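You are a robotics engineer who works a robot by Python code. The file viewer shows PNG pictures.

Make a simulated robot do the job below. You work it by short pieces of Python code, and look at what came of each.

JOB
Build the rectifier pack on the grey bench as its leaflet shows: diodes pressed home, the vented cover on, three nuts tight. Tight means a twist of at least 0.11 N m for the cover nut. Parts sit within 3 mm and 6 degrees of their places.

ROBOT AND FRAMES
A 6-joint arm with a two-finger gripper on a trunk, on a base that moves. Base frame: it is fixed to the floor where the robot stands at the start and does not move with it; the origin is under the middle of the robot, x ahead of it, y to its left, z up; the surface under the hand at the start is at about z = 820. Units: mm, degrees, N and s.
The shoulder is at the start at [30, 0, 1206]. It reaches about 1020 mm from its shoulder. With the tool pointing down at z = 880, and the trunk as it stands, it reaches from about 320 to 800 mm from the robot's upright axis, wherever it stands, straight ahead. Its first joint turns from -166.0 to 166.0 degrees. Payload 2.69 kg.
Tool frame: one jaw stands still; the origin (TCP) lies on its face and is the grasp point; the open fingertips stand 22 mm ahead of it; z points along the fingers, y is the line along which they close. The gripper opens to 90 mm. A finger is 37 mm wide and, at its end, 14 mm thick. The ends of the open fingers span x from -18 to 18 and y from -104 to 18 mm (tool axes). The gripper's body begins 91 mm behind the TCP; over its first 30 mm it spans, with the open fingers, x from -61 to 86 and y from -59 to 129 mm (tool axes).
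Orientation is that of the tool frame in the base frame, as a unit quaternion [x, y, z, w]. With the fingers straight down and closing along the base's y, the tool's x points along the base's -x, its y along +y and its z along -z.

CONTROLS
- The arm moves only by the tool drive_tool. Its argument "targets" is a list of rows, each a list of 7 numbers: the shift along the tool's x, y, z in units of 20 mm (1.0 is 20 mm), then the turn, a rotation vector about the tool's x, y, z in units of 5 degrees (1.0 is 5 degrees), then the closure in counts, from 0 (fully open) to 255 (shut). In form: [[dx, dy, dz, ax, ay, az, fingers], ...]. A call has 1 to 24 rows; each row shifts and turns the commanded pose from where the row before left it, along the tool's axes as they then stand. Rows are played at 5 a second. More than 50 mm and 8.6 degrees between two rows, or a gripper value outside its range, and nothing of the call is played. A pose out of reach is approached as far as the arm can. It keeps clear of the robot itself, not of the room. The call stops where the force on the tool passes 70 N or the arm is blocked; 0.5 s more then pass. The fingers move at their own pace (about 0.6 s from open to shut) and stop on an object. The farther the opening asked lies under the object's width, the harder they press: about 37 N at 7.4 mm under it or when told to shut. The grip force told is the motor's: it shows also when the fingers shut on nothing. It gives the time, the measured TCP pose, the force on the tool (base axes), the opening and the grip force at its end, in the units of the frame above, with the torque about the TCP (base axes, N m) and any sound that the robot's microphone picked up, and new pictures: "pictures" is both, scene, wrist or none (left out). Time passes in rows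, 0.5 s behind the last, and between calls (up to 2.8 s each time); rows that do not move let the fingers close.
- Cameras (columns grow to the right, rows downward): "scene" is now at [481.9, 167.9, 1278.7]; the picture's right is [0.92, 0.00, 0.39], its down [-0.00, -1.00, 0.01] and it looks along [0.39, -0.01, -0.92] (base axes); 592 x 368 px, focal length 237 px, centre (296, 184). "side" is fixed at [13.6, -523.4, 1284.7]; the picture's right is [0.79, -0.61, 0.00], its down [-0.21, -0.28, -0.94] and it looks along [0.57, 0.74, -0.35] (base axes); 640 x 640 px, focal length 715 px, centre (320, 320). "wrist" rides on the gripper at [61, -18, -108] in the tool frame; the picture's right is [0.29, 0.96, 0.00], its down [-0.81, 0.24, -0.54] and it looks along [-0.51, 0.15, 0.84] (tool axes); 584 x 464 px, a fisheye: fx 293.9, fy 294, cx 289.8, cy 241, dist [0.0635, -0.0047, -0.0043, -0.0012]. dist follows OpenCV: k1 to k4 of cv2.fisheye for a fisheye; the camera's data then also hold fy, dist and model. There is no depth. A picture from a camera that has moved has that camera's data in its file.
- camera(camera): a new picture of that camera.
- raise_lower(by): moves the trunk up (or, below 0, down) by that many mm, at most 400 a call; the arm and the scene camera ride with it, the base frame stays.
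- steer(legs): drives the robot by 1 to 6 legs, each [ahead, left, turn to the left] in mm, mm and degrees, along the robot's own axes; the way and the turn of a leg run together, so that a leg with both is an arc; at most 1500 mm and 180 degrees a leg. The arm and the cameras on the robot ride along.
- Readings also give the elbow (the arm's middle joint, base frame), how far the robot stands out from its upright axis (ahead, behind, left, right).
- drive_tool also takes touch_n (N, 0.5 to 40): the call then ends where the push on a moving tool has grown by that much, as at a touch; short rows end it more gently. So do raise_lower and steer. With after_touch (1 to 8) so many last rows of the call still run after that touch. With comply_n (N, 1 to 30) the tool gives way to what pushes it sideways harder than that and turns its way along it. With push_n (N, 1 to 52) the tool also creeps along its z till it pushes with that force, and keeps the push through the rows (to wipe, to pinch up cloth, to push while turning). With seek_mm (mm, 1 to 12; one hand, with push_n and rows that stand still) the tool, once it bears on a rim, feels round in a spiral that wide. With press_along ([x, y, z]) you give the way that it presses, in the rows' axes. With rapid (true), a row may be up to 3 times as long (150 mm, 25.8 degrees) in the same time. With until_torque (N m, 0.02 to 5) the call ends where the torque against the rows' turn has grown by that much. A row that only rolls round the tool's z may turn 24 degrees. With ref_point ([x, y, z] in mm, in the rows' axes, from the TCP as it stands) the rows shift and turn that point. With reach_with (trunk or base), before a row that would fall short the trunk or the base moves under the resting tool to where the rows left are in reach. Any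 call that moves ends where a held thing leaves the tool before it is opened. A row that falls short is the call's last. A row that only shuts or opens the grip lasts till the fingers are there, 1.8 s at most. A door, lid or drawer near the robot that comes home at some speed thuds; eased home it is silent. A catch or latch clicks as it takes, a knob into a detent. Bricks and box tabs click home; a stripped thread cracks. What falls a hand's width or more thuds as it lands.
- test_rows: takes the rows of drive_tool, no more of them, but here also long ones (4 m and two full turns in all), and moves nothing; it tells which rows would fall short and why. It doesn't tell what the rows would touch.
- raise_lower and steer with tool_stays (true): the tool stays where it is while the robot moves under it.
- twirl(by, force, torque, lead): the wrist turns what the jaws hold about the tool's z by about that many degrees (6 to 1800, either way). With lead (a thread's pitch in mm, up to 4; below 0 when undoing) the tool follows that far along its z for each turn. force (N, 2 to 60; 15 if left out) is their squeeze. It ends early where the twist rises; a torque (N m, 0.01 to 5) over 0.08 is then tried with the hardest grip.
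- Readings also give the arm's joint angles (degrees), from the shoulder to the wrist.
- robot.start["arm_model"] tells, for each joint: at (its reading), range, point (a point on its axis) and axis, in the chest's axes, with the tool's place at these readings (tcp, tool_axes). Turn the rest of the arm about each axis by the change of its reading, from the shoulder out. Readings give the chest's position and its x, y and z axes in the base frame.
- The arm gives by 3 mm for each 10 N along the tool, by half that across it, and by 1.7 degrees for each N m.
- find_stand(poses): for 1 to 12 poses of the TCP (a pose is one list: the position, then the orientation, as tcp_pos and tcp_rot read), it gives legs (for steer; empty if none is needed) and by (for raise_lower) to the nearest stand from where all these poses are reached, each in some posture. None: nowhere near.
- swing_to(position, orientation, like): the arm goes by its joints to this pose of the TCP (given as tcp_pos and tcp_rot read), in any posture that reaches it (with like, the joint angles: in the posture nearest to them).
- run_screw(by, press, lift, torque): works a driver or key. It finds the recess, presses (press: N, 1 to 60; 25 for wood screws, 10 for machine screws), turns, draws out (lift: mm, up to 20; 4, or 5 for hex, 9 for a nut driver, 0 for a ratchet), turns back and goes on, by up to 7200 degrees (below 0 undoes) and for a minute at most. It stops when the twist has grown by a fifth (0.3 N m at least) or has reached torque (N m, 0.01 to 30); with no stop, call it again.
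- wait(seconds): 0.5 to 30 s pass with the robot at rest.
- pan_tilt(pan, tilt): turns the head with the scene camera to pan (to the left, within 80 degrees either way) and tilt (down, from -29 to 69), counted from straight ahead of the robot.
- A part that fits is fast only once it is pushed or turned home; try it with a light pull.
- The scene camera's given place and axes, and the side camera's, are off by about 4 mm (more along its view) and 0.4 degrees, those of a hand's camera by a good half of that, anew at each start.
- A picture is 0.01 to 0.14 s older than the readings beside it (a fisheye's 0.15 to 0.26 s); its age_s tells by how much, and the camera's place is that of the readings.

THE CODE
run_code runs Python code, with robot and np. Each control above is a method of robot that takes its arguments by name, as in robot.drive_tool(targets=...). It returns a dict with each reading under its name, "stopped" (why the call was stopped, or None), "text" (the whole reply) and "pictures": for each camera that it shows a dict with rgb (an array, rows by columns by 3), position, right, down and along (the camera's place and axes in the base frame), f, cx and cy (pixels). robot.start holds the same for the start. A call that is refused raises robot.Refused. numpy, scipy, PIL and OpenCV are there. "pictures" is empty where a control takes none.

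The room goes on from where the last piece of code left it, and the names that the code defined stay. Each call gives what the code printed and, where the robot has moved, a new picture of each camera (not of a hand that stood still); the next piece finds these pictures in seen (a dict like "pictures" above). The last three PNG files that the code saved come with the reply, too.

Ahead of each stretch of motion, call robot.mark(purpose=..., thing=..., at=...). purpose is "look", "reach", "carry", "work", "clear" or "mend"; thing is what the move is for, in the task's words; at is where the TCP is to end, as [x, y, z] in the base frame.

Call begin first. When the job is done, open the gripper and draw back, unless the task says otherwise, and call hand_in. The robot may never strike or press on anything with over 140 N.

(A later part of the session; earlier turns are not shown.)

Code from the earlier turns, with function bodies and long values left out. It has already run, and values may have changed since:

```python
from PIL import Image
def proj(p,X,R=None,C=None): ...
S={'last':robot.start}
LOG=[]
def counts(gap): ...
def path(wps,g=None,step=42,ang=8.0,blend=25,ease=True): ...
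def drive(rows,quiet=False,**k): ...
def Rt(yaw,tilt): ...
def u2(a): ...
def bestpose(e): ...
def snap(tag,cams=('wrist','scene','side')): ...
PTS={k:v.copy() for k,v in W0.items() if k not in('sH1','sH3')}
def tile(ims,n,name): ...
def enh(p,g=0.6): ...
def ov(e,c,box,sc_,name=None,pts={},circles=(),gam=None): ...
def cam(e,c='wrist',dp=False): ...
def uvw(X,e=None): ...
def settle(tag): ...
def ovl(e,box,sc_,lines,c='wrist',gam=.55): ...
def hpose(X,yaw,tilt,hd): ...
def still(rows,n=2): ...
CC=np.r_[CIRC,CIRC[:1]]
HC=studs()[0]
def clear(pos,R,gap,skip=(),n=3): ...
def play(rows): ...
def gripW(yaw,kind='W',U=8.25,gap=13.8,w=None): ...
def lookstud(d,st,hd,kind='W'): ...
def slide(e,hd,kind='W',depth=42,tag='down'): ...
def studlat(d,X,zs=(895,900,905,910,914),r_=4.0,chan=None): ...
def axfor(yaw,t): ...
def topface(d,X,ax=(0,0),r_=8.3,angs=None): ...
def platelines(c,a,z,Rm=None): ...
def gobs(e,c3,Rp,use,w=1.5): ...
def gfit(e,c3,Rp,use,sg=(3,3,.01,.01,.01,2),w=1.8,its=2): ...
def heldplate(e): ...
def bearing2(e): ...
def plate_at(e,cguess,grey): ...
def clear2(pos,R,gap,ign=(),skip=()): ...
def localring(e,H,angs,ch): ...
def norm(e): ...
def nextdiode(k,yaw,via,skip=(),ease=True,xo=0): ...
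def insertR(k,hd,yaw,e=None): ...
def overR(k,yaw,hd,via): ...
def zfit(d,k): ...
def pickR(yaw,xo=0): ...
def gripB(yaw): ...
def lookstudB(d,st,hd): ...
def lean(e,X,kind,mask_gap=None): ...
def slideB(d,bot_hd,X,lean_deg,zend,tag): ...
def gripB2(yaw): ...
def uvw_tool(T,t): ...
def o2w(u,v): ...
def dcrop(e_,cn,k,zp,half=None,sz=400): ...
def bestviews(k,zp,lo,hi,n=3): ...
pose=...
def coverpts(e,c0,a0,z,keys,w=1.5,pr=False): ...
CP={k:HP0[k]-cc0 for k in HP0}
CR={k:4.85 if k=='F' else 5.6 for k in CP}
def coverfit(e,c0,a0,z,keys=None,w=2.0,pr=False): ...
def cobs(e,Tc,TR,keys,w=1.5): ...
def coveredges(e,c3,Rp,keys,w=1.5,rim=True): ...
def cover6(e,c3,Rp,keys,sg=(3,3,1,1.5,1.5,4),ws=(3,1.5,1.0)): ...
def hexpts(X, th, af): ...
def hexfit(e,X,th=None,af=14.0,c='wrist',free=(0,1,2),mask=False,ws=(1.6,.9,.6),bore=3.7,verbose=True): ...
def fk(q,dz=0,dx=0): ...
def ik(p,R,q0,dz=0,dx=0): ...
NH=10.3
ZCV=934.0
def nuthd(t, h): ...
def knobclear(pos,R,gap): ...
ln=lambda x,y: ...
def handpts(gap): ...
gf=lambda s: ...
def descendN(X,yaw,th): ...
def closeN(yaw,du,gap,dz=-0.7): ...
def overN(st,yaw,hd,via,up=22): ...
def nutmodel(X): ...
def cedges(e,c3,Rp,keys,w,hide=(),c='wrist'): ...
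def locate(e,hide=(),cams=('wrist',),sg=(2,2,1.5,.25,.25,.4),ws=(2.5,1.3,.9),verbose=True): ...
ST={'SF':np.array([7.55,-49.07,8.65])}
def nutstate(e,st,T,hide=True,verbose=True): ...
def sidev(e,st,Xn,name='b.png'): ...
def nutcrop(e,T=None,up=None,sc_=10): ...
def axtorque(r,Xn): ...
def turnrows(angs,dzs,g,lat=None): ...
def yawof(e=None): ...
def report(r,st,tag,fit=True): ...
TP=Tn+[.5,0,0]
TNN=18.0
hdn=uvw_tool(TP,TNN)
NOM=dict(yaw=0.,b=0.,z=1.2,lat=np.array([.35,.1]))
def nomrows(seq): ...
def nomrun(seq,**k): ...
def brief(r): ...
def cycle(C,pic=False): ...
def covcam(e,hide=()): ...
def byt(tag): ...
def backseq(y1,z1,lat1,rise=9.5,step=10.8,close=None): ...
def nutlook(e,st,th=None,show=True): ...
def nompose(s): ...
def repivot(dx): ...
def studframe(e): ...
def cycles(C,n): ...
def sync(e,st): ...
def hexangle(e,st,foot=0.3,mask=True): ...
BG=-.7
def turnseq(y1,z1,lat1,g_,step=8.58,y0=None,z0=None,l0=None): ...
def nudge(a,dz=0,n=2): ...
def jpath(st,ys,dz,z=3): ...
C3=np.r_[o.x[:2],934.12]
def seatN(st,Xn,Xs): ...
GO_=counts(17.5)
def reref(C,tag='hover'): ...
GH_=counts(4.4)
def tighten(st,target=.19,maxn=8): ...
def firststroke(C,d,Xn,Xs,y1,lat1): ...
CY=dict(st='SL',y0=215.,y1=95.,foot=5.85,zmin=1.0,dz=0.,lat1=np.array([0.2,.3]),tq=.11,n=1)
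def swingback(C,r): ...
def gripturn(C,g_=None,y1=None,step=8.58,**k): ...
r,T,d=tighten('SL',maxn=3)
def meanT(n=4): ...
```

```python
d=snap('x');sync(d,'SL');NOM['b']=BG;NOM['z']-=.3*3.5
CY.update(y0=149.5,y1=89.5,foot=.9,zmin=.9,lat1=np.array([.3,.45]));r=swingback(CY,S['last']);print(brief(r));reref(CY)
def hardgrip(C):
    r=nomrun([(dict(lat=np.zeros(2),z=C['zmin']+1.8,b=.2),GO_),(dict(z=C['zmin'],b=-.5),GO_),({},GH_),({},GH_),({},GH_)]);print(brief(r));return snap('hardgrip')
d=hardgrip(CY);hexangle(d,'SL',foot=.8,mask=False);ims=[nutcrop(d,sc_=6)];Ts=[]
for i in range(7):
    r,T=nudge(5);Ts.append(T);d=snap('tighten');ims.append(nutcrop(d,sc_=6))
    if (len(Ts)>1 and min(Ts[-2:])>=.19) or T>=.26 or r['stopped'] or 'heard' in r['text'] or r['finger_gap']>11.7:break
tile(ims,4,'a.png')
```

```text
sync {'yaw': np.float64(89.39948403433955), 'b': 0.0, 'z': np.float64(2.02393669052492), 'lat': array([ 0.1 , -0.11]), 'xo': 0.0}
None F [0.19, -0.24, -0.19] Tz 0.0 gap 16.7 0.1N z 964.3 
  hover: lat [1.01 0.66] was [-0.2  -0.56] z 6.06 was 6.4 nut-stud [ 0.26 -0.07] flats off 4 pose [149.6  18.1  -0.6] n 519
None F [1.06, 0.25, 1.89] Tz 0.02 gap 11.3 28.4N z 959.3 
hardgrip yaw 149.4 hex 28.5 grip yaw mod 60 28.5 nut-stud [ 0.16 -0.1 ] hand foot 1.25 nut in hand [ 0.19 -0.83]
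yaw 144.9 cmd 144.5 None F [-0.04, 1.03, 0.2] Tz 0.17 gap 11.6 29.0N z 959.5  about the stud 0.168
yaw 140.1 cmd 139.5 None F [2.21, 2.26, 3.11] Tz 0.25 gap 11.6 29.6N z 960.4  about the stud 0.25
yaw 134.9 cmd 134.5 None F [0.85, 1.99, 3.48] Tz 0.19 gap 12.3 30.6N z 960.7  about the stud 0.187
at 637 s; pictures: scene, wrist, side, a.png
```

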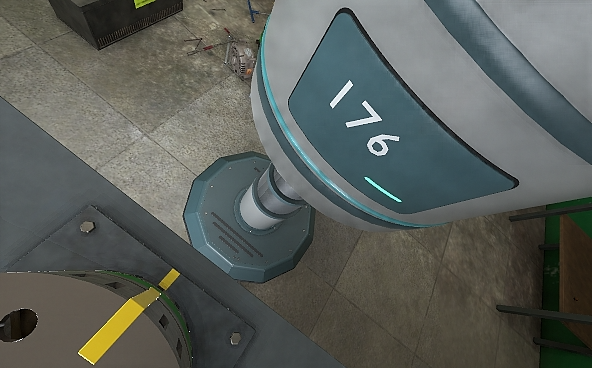

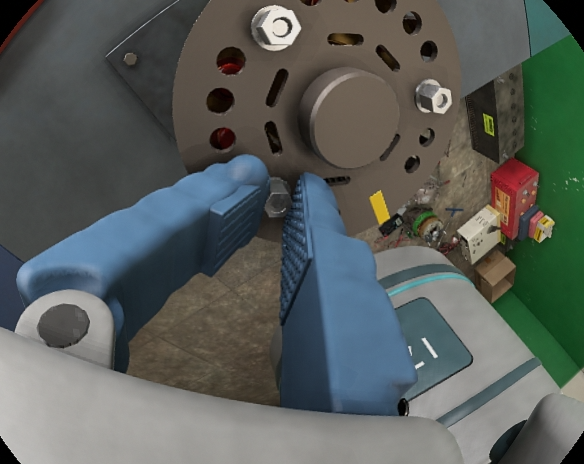

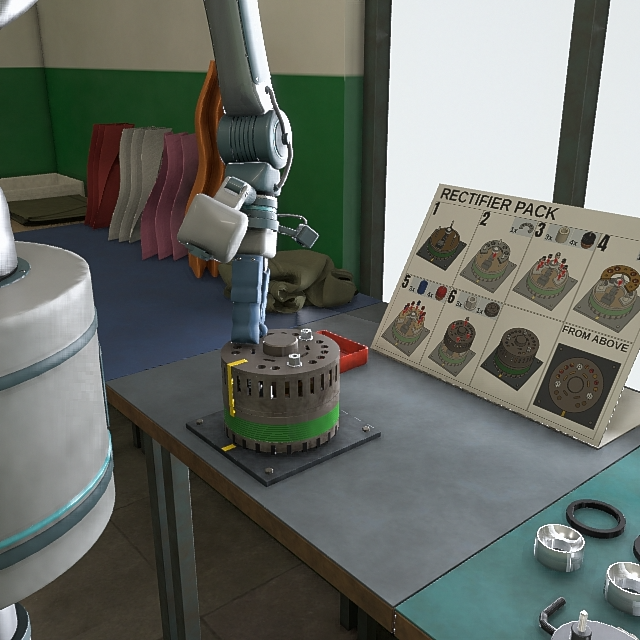

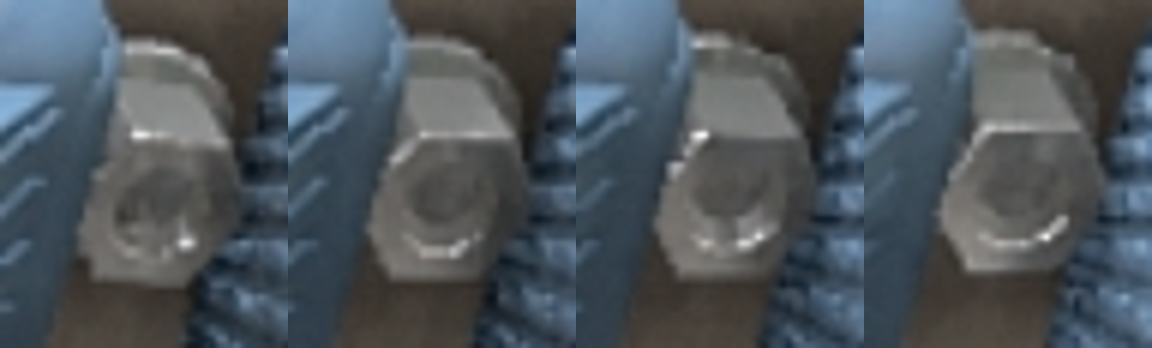

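```python
iS=[i for i,e in enumerate(LOG) if e['tag']=='seatSR'][0];tile([nutcrop(LOG[iS]),nutcrop(LOG[iS+1])],2,'a.png')
for e in (LOG[iS],LOG[iS+1]):hexangle(e,'SR',foot=.8,mask=False)
# present turn and height of the other two nuts
for e in (byt('seatSL'),byt('hardgrip'),d):
    pe,Re=bestpose(e);c3e,Rpe=locate(e,[nutmodel(pe+Re.apply(TP))],verbose=False)
    for st in('SF','SR'):
        Xs=c3e+Rpe.apply(ST[st]);X0=np.r_[Xs[:2],c3e[2]+.8+NH]
        if proj(cam(e),X0)[0][1]<22:continue
        Xh,th=hexfit(e,X0,af=12.9,bore=3.65,ws=(1.2,.7,.5),verbose=False);print(e['tag'],st,'hex',round(th%60,1),(Xh-X0)[:2].round(2))
```

```text
seatSR yaw 90.4 hex 25.3 grip yaw mod 60 25.3 nut-stud [-0.38  0.01] hand foot 1.34 nut in hand [-0.2  -1.13]
tighten yaw 85.9 hex 28.0 grip yaw mod 60 28.0 nut-stud [0.31 0.01] hand foot 1.22 nut in hand [-0.17 -0.65]
seatSL SF hex 30.6 [ 0.21 -0.43]
hardgrip SF hex 30.1 [ 0.38 -0.41]
hardgrip SR hex 26.0 [ 0.01 -0.18]
tighten SF hex 30.0 [ 0.39 -0.54]
tighten SR hex 26.9 [-0.01 -0.09]
at 637 s; pictures: a.png
```

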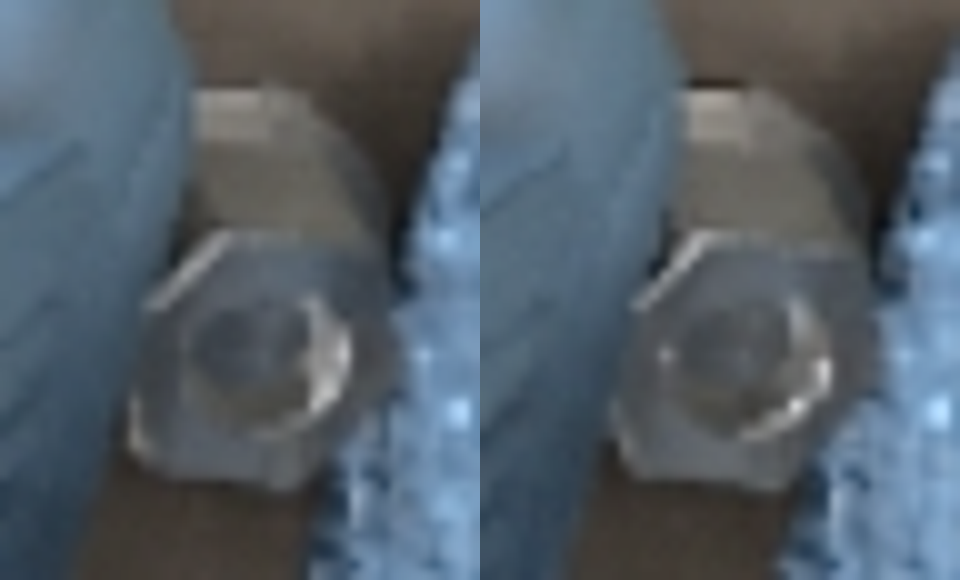

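```python
p,R=pose();robot.mark(purpose='clear',thing='nut',at=[float(x) for x in p+[0,0,22]])
r=nomrun([({},GO_),(dict(b=.4,z=NOM['z']+6),GO_),(dict(z=NOM['z']+16),GO_)]);print(brief(r))
assert r['finger_gap']>15.5 and np.linalg.norm(r['contact_force'])<3
S['more']['nutSL']=(PTS['SL'][:2],8.8,ZCV,945.5)
pg,Rg=hpose(np.r_[PTS['SR'][:2],C3[2]+NH+7.0],86.5,TNN,hdn+[0,.6,0]);p,R=pose()
rows=still(path([(np.r_[p[:2]+[0,-10],pg[2]+22],R),(pg+[0,4,22],Rg),(pg,Rg)],GO_,step=30,blend=12))
for (a,B) in play(rows):print(a.round(),[c for c in clear(a,B,17.5,['SR','SL','SF'],4) if c[1]!='bearing'][:2])
robot.mark(purpose='reach',thing='nut',at=[float(x) for x in pg-[0,0,6]]);r=drive(rows,quiet=True);print(brief(r))
CY=dict(st='SR',y0=86.5,y1=26.5,foot=.8,zmin=.8,dz=0.,lat1=np.zeros(2),tq=.11,n=9);NOM.update(yaw=86.5,b=.6,xo=0.,z=7.,lat=np.zeros(2));e=reref(CY);tile([nutcrop(e),nutcrop(e,TP)],2,'a.png')
```

```text
None F [-0.2, -0.1, 0.7] Tz 0.02 gap 16.7 0.1N z 976.1 
[466. 203. 986.] [(15.2, 'nutSL'), (16.2, 'knob')]
[467. 191. 987.] [(15.9, 'nutSL'), (16.3, 'knob')]
[468. 179. 987.] [(15.1, 'knob'), (17.4, 'nutSL')]
[469. 167. 987.] [(15.1, 'knob'), (24.4, 'nutSL')]
[469. 155. 987.] [(15.1, 'knob'), (20.6, 'nutSR')]
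[470. 143. 987.] [(15.2, 'knob'), (18.2, 'nutSR')]
[471. 131. 987.] [(15.4, 'knob'), (18.1, 'nutSR')]
[471. 122. 976.] [(7.3, 'nutSR'), (9.9, 'knob')]
[471. 120. 965.] [(0.9, 'nutSR'), (5.4, 'cov')]
[471. 120. 965.] [(0.9, 'nutSR'), (5.4, 'cov')]
[471. 120. 965.] [(0.9, 'nutSR'), (5.4, 'cov')]
None F [0.09, 0.07, -0.19] Tz -0.01 gap 16.7 0.0N z 964.7 
  hover: lat [ 3.19 -1.5 ] was [0. 0.] z 6.06 was 7.0 nut-stud [1.35 1.1 ] flats off 0 pose [86.8 18.1 -0.1] n 120
Traceback (most recent call last):
  File "code251", line 9, in <module>
    CY=dict(st='SR',y0=86.5,y1=26.5,foot=.8,zmin=.8,dz=0.,lat1=np.zeros(2),tq=.11,n=9);NOM.update(yaw=86.5,b=.6,xo=0.,z=7.,lat=np.zeros(2));e=reref(CY);tile([nutcrop(e),nutcrop(e,TP)],2,'a.png')
                                                                                                                                              ~~~~~^^^^
  File "code235", line 14, in reref
    assert np.linalg.norm(NOM['lat'])<3.5 and abs(NOM['z']-old['z'])<2.5;return e
           ^^^^^^^^^^^^^^^^^^^^^^^^^^^^^^^^^^^^^^^^^^^^^^^^^^^^^^^^^^^^^
AssertionError
at 641 s; pictures: scene, wrist, side
```

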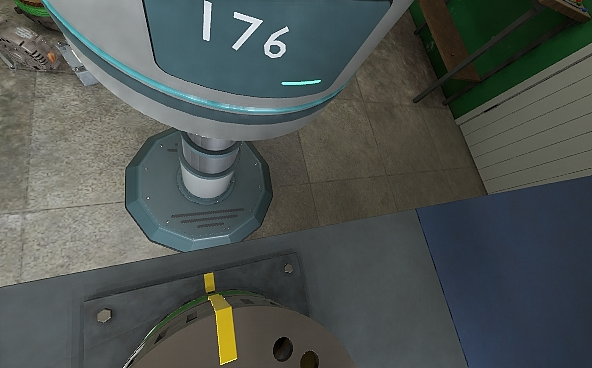

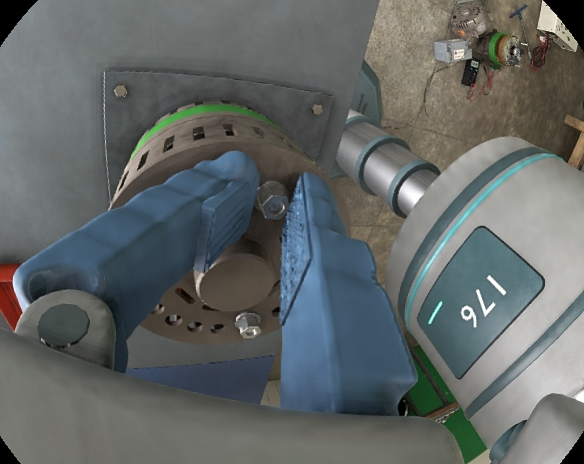

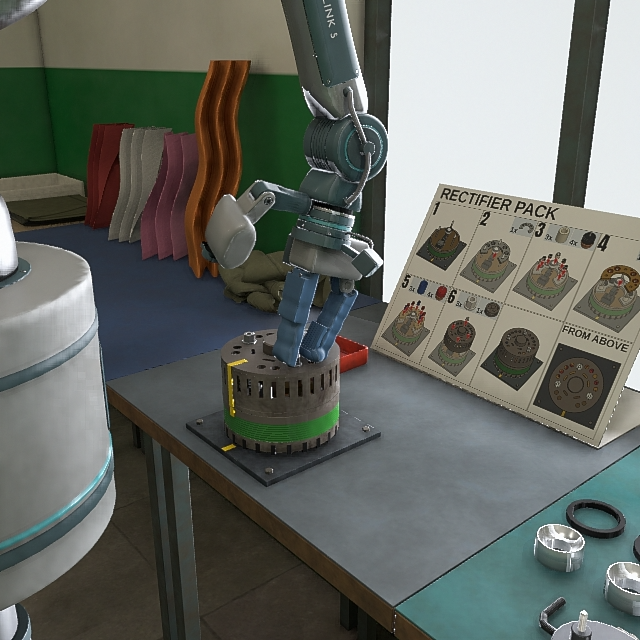

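```python
e=LOG[-1];p_,R_=bestpose(e);Xn=p_+R_.apply(TP);print('by pose: hand foot',Xn[2]-NH-C3[2],'lat',(Xn+.6*u2(86.5-90)-PTS['SR'])[:2])
c3e,Rpe=locate(e,[nutmodel(Xn-[0,0,4])],cams=('wrist','scene'),sg=(1.5,1.5,1,.2,.2,.3),ws=(1.8,1.2,.9));print('hand foot',Xn[2]-NH-c3e[2],c3e+Rpe.apply(ST['SR']))
c3w,Rpw=locate(e,[nutmodel(Xn-[0,0,4])]);print(c3w+Rpw.apply(ST['SR']))
ims=[]
for zf in(6.1,7.0):
    Xh,th=hexfit(e,np.r_[PTS['SR'][:2],Xn[2]-zf+.8],af=12.9,bore=3.65,mask=True,ws=(1.2,.8,.5));a=uvw(Xh,e)[:2]-hdn[:2];print(zf,'nut in hand',a,'lat',-(a[0]*u2(86.5+180)+(a[1]-.6)*u2(86.5-90))[:2]);ims.append(ovl(e,(252,172,300,230),10,[hexpts(Xh,th,12.9),Xh+3.65*CC,Xh+8.8*CC-[0,0,NH]],gam=.8))
tile(ims+[nutcrop(e,TP)],3,'a.png')
I=ov(e,'wrist',(90,120,370,350),4.5,gam=.7,circles=[(c3e+Rpe.apply(np.r_[CP[k],0]),CR[k],'lime') for k in CP]+[(c3e,75,'cyan'),(c3e+[0,0,12],22.2,'yellow')]);I.save('b.png')
```

```text
by pose: hand foot 6.4190705544352795 lat [ 0.41 -1.18]
cover seen off by [-0.81  0.69 -1.43 -0.01  1.47  0.25] n 213 res 0.19
hand foot 7.8534217239530335 [474.74 119.58 941.68]
cover seen off by [-0.49  0.32  0.36  1.18  0.86 -2.65] n 120 res 0.33
[472.52 119.75 942.35]
hex [473.87 120.88 945.54] th 26.7 af 12.9 bore 3.65 n 52 res 0.12
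6.1 nut in hand [-2.51 -1.39] lat [ 1.84 -2.62]
hex [473.52 121.37 944.64] th 26.7 af 12.9 bore 3.65 n 51 res 0.13
7.0 nut in hand [-2.98 -1.77] lat [ 2.18 -3.12]
at 641 s; pictures: a.png, b.png
```

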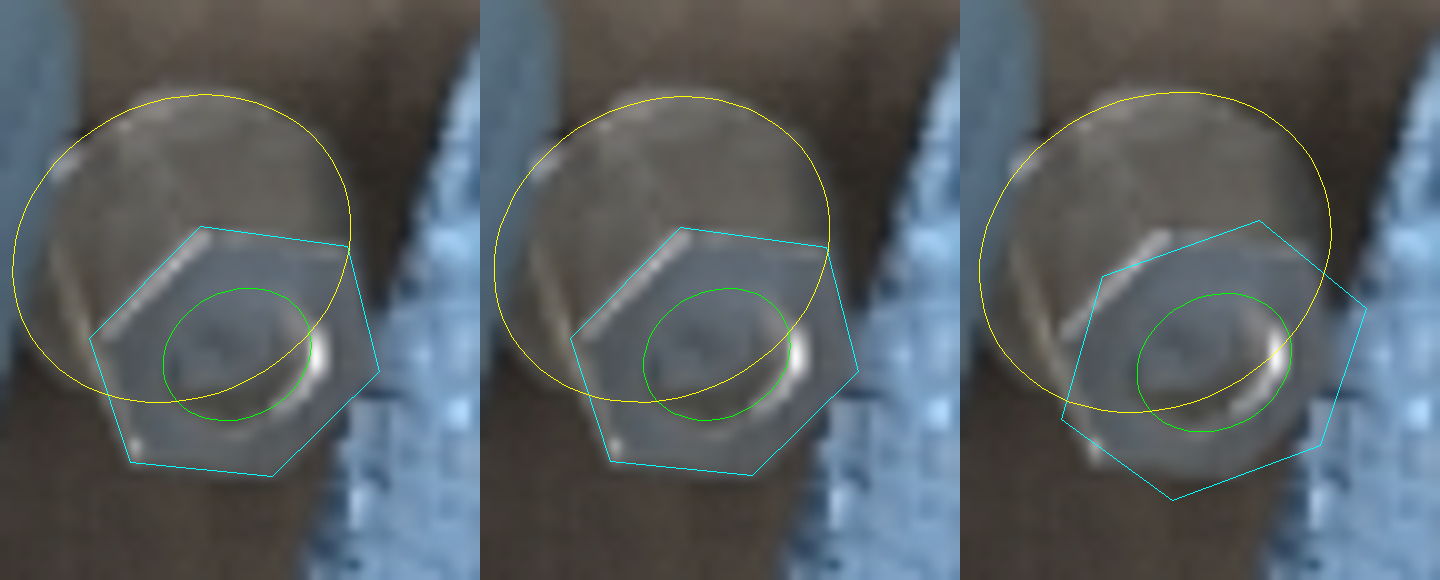

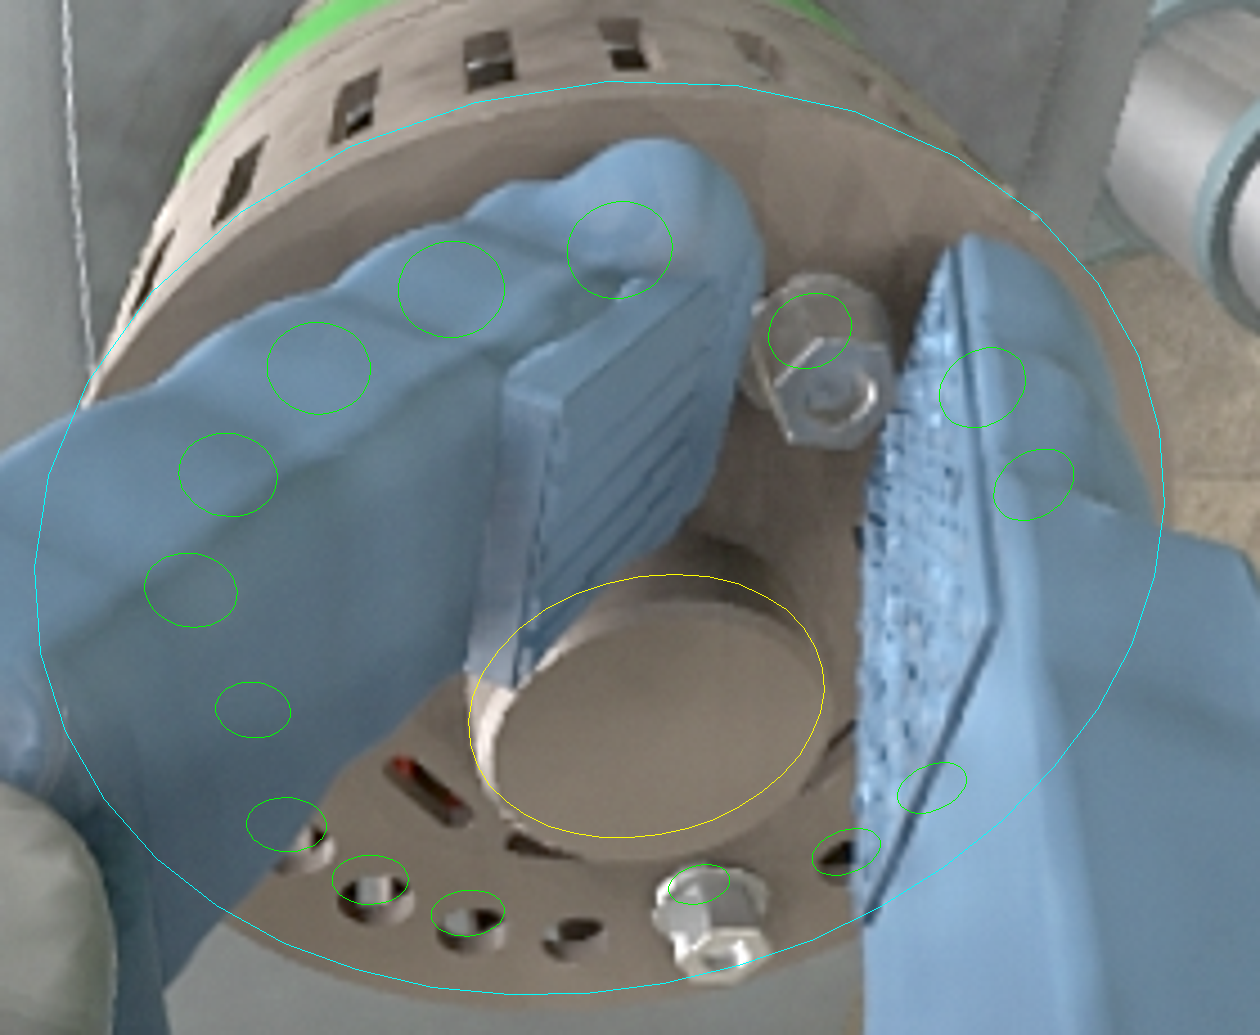

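```python
Csave=C3.copy()
for dz in(0,1.):
    C3=Csave+[-1.0,1.8,dz];c3e,Rpe=locate(e,[nutmodel(Xn-[0,0,4])],sg=(2,2,1.5,.2,.2,.3),ws=(2.5,1.8,1.2,.9));Xs=c3e+Rpe.apply(ST['SR']);Xh,th=hexfit(e,np.r_[Xs[:2],c3e[2]+.8+NH],th=26.7,af=12.9,bore=3.65,mask=True,ws=(1.2,.8,.5),verbose=False)
    a=uvw((Xs+Xh)/2,e)[:2]-hdn[:2];lat=-(a[0]*u2(86.5+180)+(a[1]-.6)*u2(86.5-90))[:2];print('hand foot',Xn[2]-NH-c3e[2],'nut-stud',(Xh-Xs)[:2],'lat',lat)
C3=Csave
I=ov(e,'wrist',(90,120,370,350),4.5,gam=.7,circles=[(c3e+Rpe.apply(np.r_[CP[k],0]),CR[k],'lime') for k in CP]+[(c3e,75,'cyan'),(c3e+[0,0,12],22.2,'yellow')]);I.save('b.png')
```

```text
cover seen off by [-0.63  0.03  0.77  0.07  0.    0.22] n 184 res 0.15
hand foot 5.647458417490725 nut-stud [ 0.38 -0.09] lat [ 1.86 -2.42]
cover seen off by [-0.62  0.01 -0.19  0.04 -0.    0.22] n 184 res 0.14
hand foot 5.611263152445758 nut-stud [ 0.39 -0.08] lat [ 1.84 -2.4 ]
at 641 s; pictures: b.png
```

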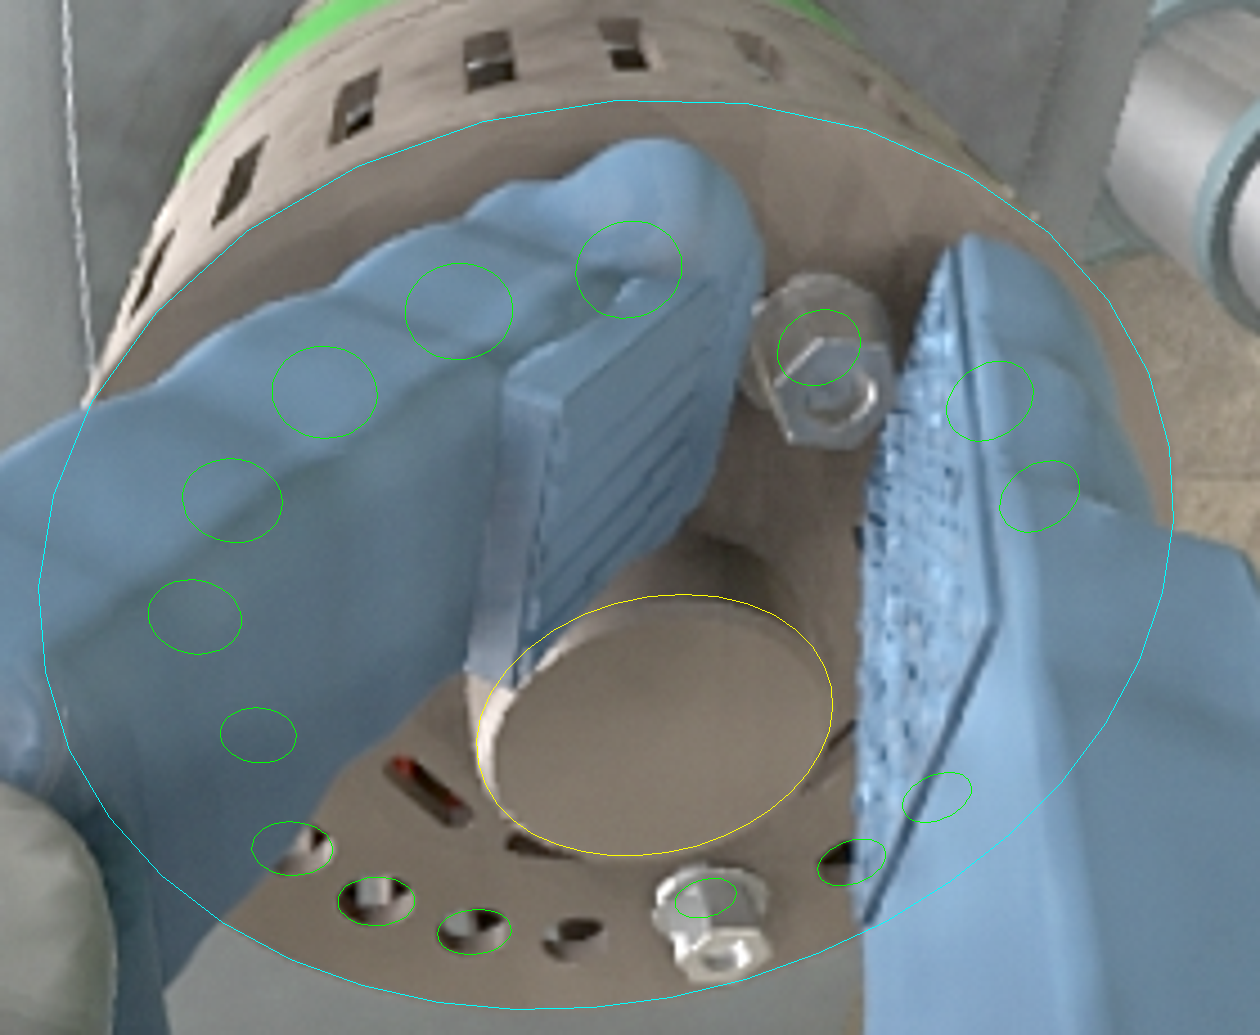

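```python
NOM.update(yaw=86.5,b=.6,xo=0.,z=5.6,lat=np.array([1.85,-2.4]));GH_=counts(3.2)
p,R=pose();robot.mark(purpose='work',thing='nut',at=[float(x) for x in p+[-1.8,2.4,-4.8]])
r=nomrun([(dict(lat=np.zeros(2),z=4.2),GO_),(dict(z=2.2,b=.2),GO_),(dict(z=.8,b=-.5),GO_),({},GH_),({},GH_),({},GH_)]);print(brief(r));d=snap('hardgrip')
hexangle(d,'SR',foot=.8,mask=False);ims=[nutcrop(d,sc_=6)];Ts=[]
for i in range(6):
    r,T=nudge(5);Ts.append(T);d=snap('tighten');ims.append(nutcrop(d,sc_=6))
    if (len(Ts)>1 and min(Ts[-2:])>=.19) or T>=.27 or r['stopped'] or 'heard' in r['text'] or r['finger_gap']>11.9:break
tile(ims,4,'a.png')
```

```text
None F [3.25, 0.14, -0.12] Tz -0.03 gap 11.3 27.1N z 958.9 
hardgrip yaw 86.7 hex 24.3 grip yaw mod 60 24.3 nut-stud [-0.33  0.09] hand foot 1.43 nut in hand [ 0.97 -1.4 ]
yaw 81.7 cmd 81.5 None F [2.6, 0.87, 0.5] Tz 0.12 gap 11.3 27.6N z 959.0  about the stud 0.116
yaw 77.0 cmd 76.5 None F [2.74, 1.03, 0.45] Tz 0.2 gap 11.3 27.1N z 959.1  about the stud 0.195
yaw 72.2 cmd 71.5 None F [3.1, 2.15, -0.13] Tz 0.25 gap 11.7 28.0N z 959.5  about the stud 0.241
at 645 s; pictures: scene, wrist, side, a.png
```

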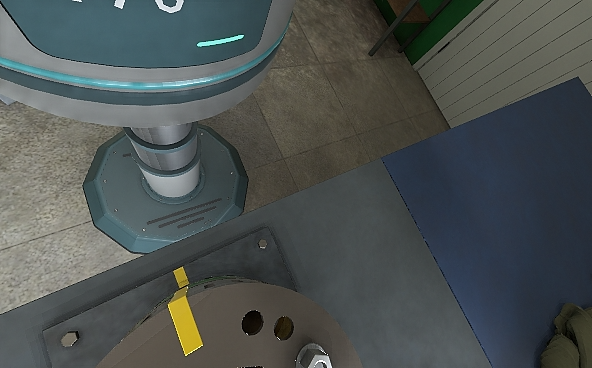

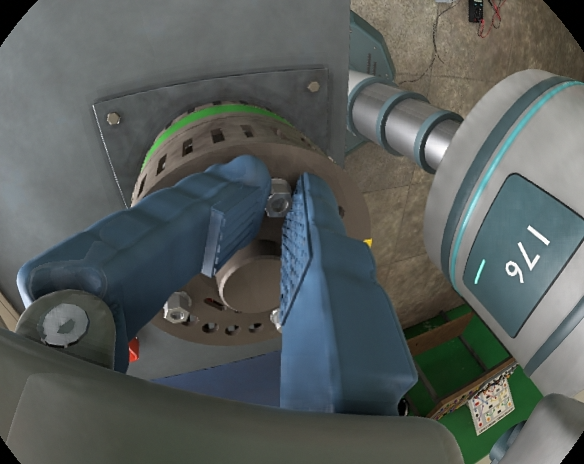

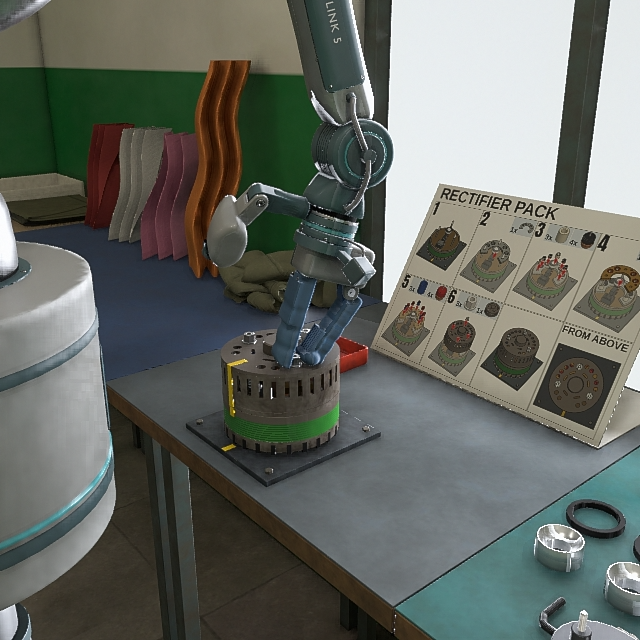

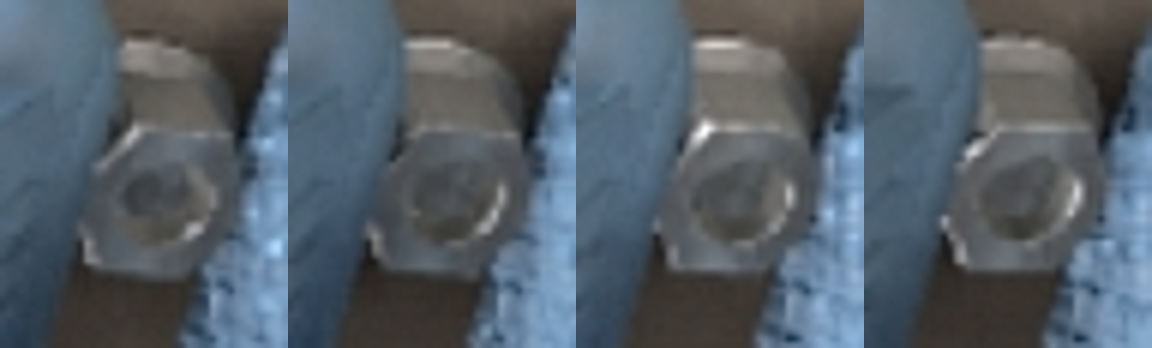

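```python
p,R=pose();pe=p+[-15,0,135];robot.mark(purpose='clear',thing='nut',at=[float(x) for x in pe])
r=nomrun([({},GO_),(dict(b=.4,z=NOM['z']+6),GO_),(dict(z=NOM['z']+18),GO_)]);print(brief(r))
assert r['finger_gap']>15.5 and np.linalg.norm(r['contact_force'])<3
p,R=pose();rows=still(path([(p+[0,0,45],R),(pe,Rt(85,6))],lambda s:GO_ if s<.45 else 0.,step=36,blend=25))
print(min(clear(a,B,90*(1-rw[6]/255),['SR','SL','SF'],1)[0] for (a,B),rw in zip(play(rows),rows)));r=drive(rows)
d=settle('final');Image.fromarray(enh(d['wrist'],.75)).crop((100,90,420,350)).resize((1280,1040),Image.BICUBIC).save('a.png')
cc=proj(cam(d,'side'),np.r_[HC,890])[0].astype(int);ovl(d,(cc[0]-110,cc[1]-80,cc[0]+110,cc[1]+95),6,[],c='side',gam=.9).save('b.png')
s0=LOG[0]['side']['rgb'];tile([Image.fromarray(s0),Image.fromarray(d['side']['rgb'])],2,'c.png')
```

```text
None F [0.0, -0.1, 0.2] Tz 0.0 gap 17.5 0.0N z 978.0 
(27.4, 'nutSR')
{'stopped': None, 't': 648.7, 'tcp_pos': [457.3, 122.1, 1094.9], 'tcp_rot': [-0.675, 0.736, 0.039, -0.034], 'contact_force': [-0.3, 0.7, -0.1], 'wrist_torque': [0.0, 0.0, -0.01], 'finger_gap': 90.2, 'grasp_force': 0.0, 'joint angles': [14.1, 16.8, 0.0, 134.5, -1.4, 34.4, -98.0]}
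['mean force: [-0.16, -0.19, 0.22]', "joints allow a turn about the tool's z of: [270.0, -70.0]"]
at 649 s; pictures: scene, wrist, side, a.png, b.png, c.png
```

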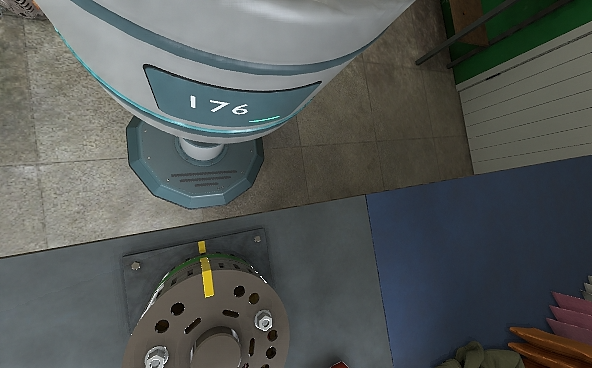

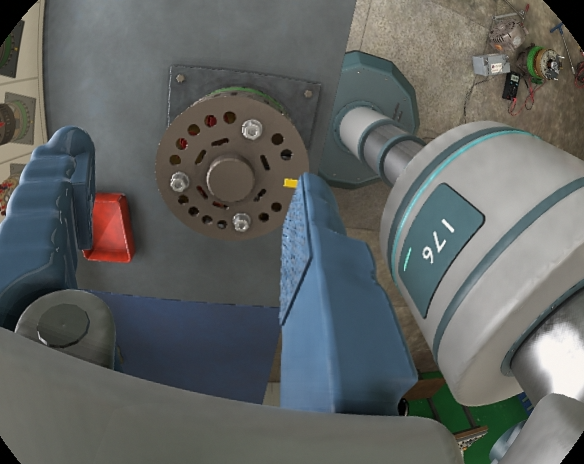

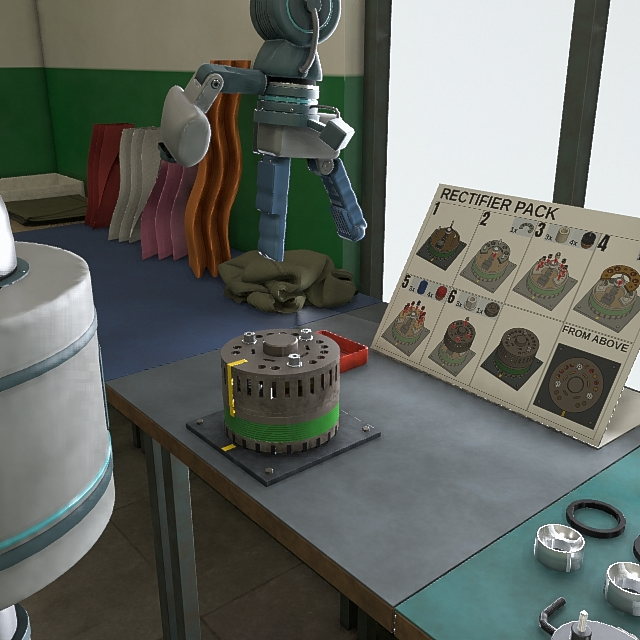

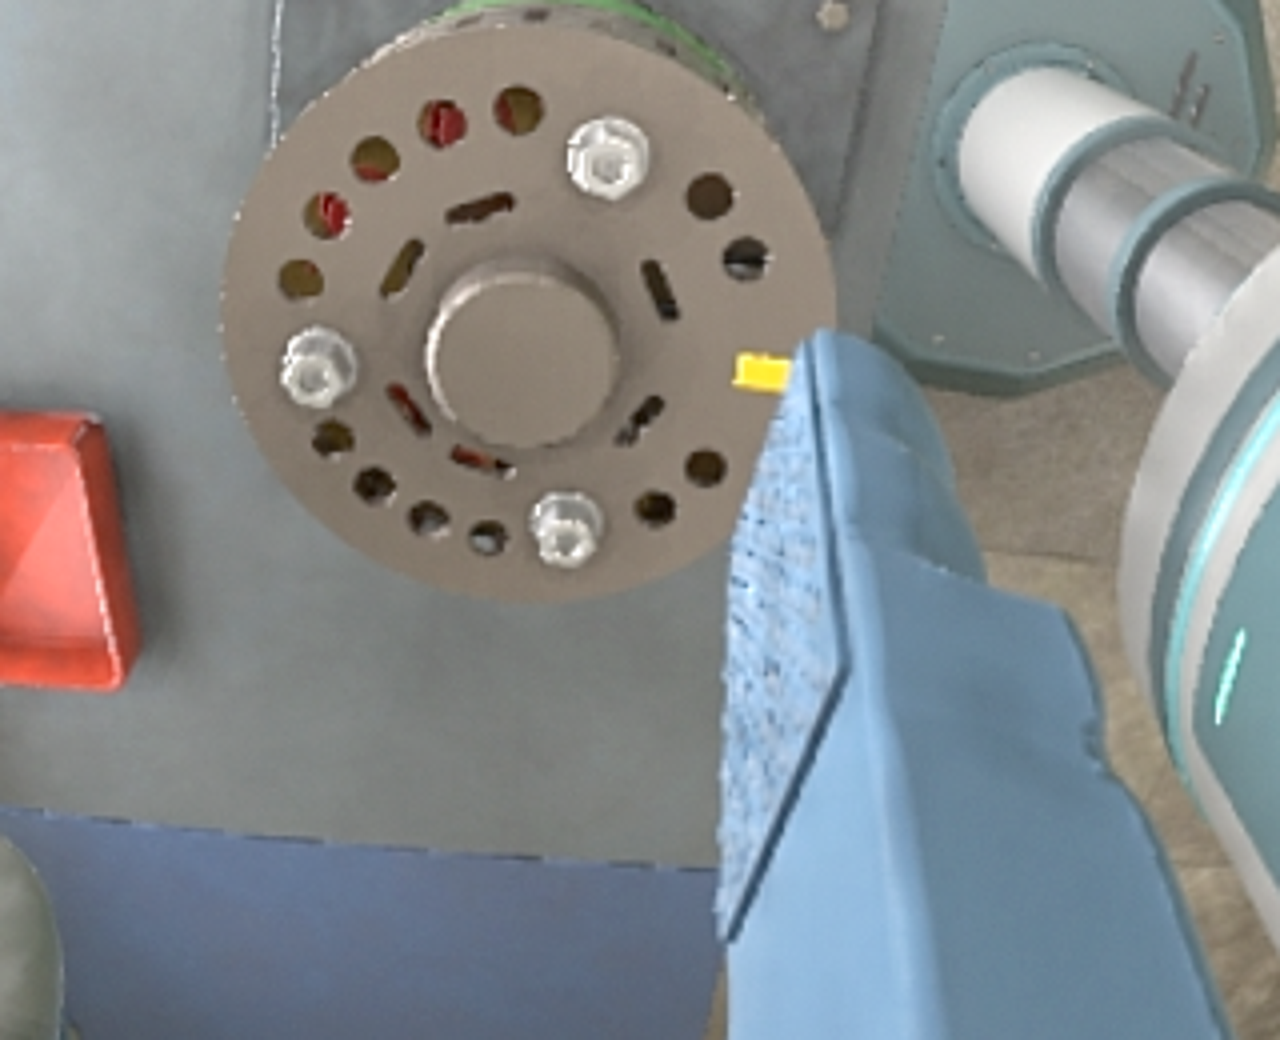

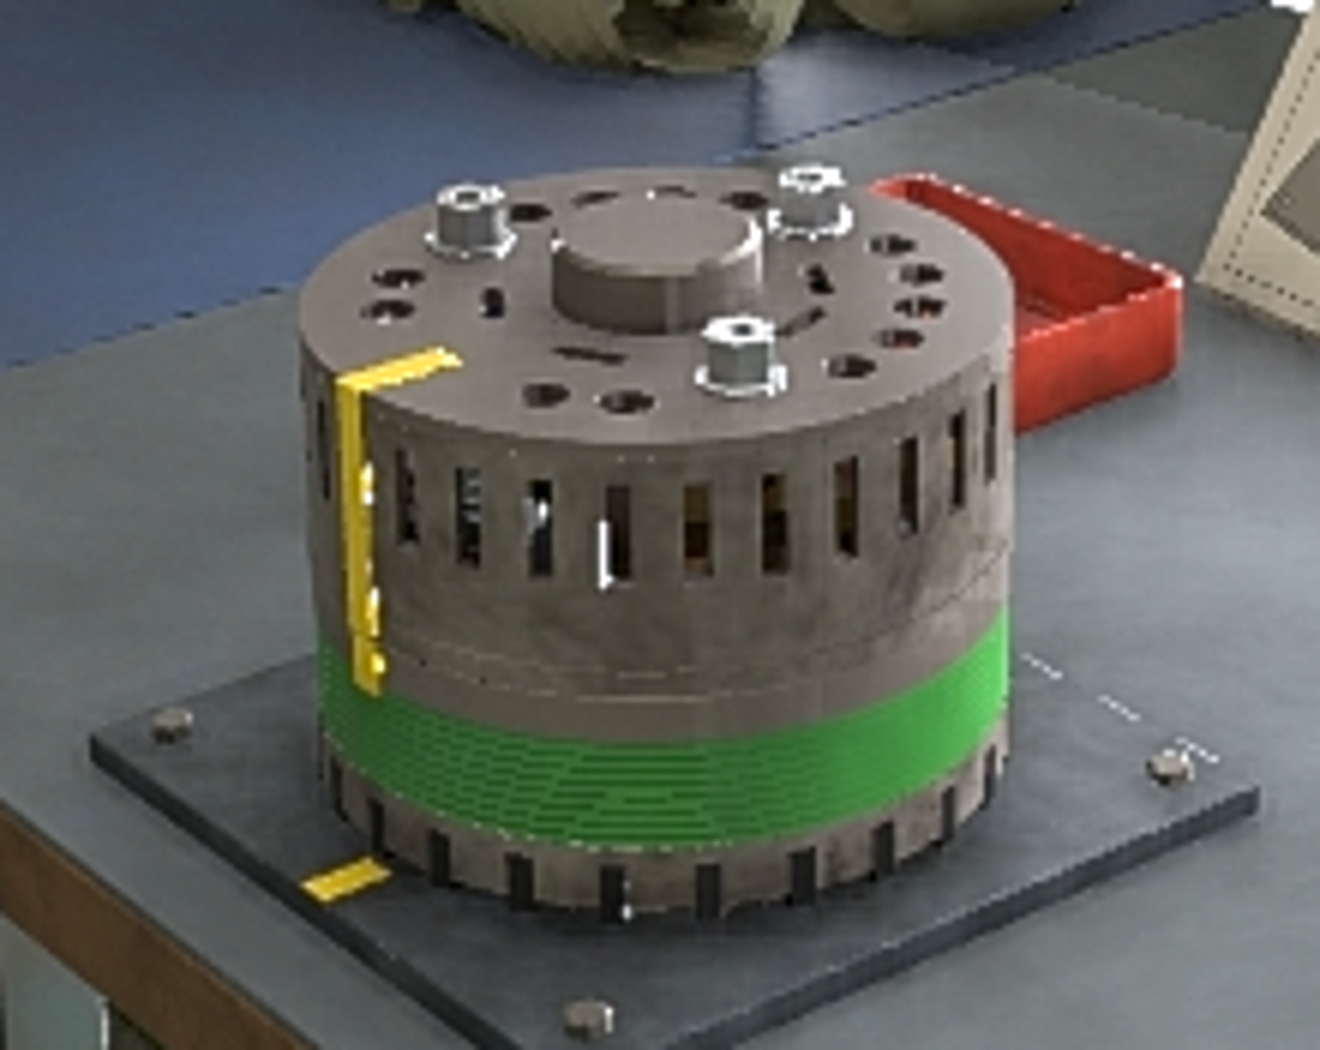

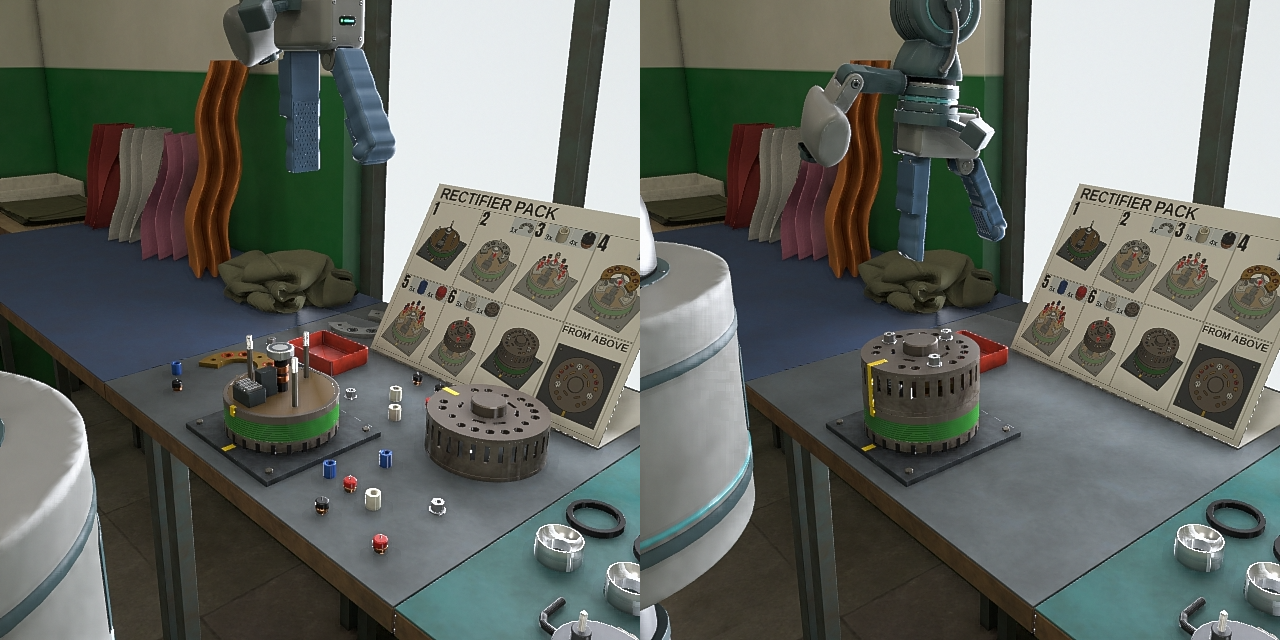

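Request:
hand_in()

```text
Handed in.
```

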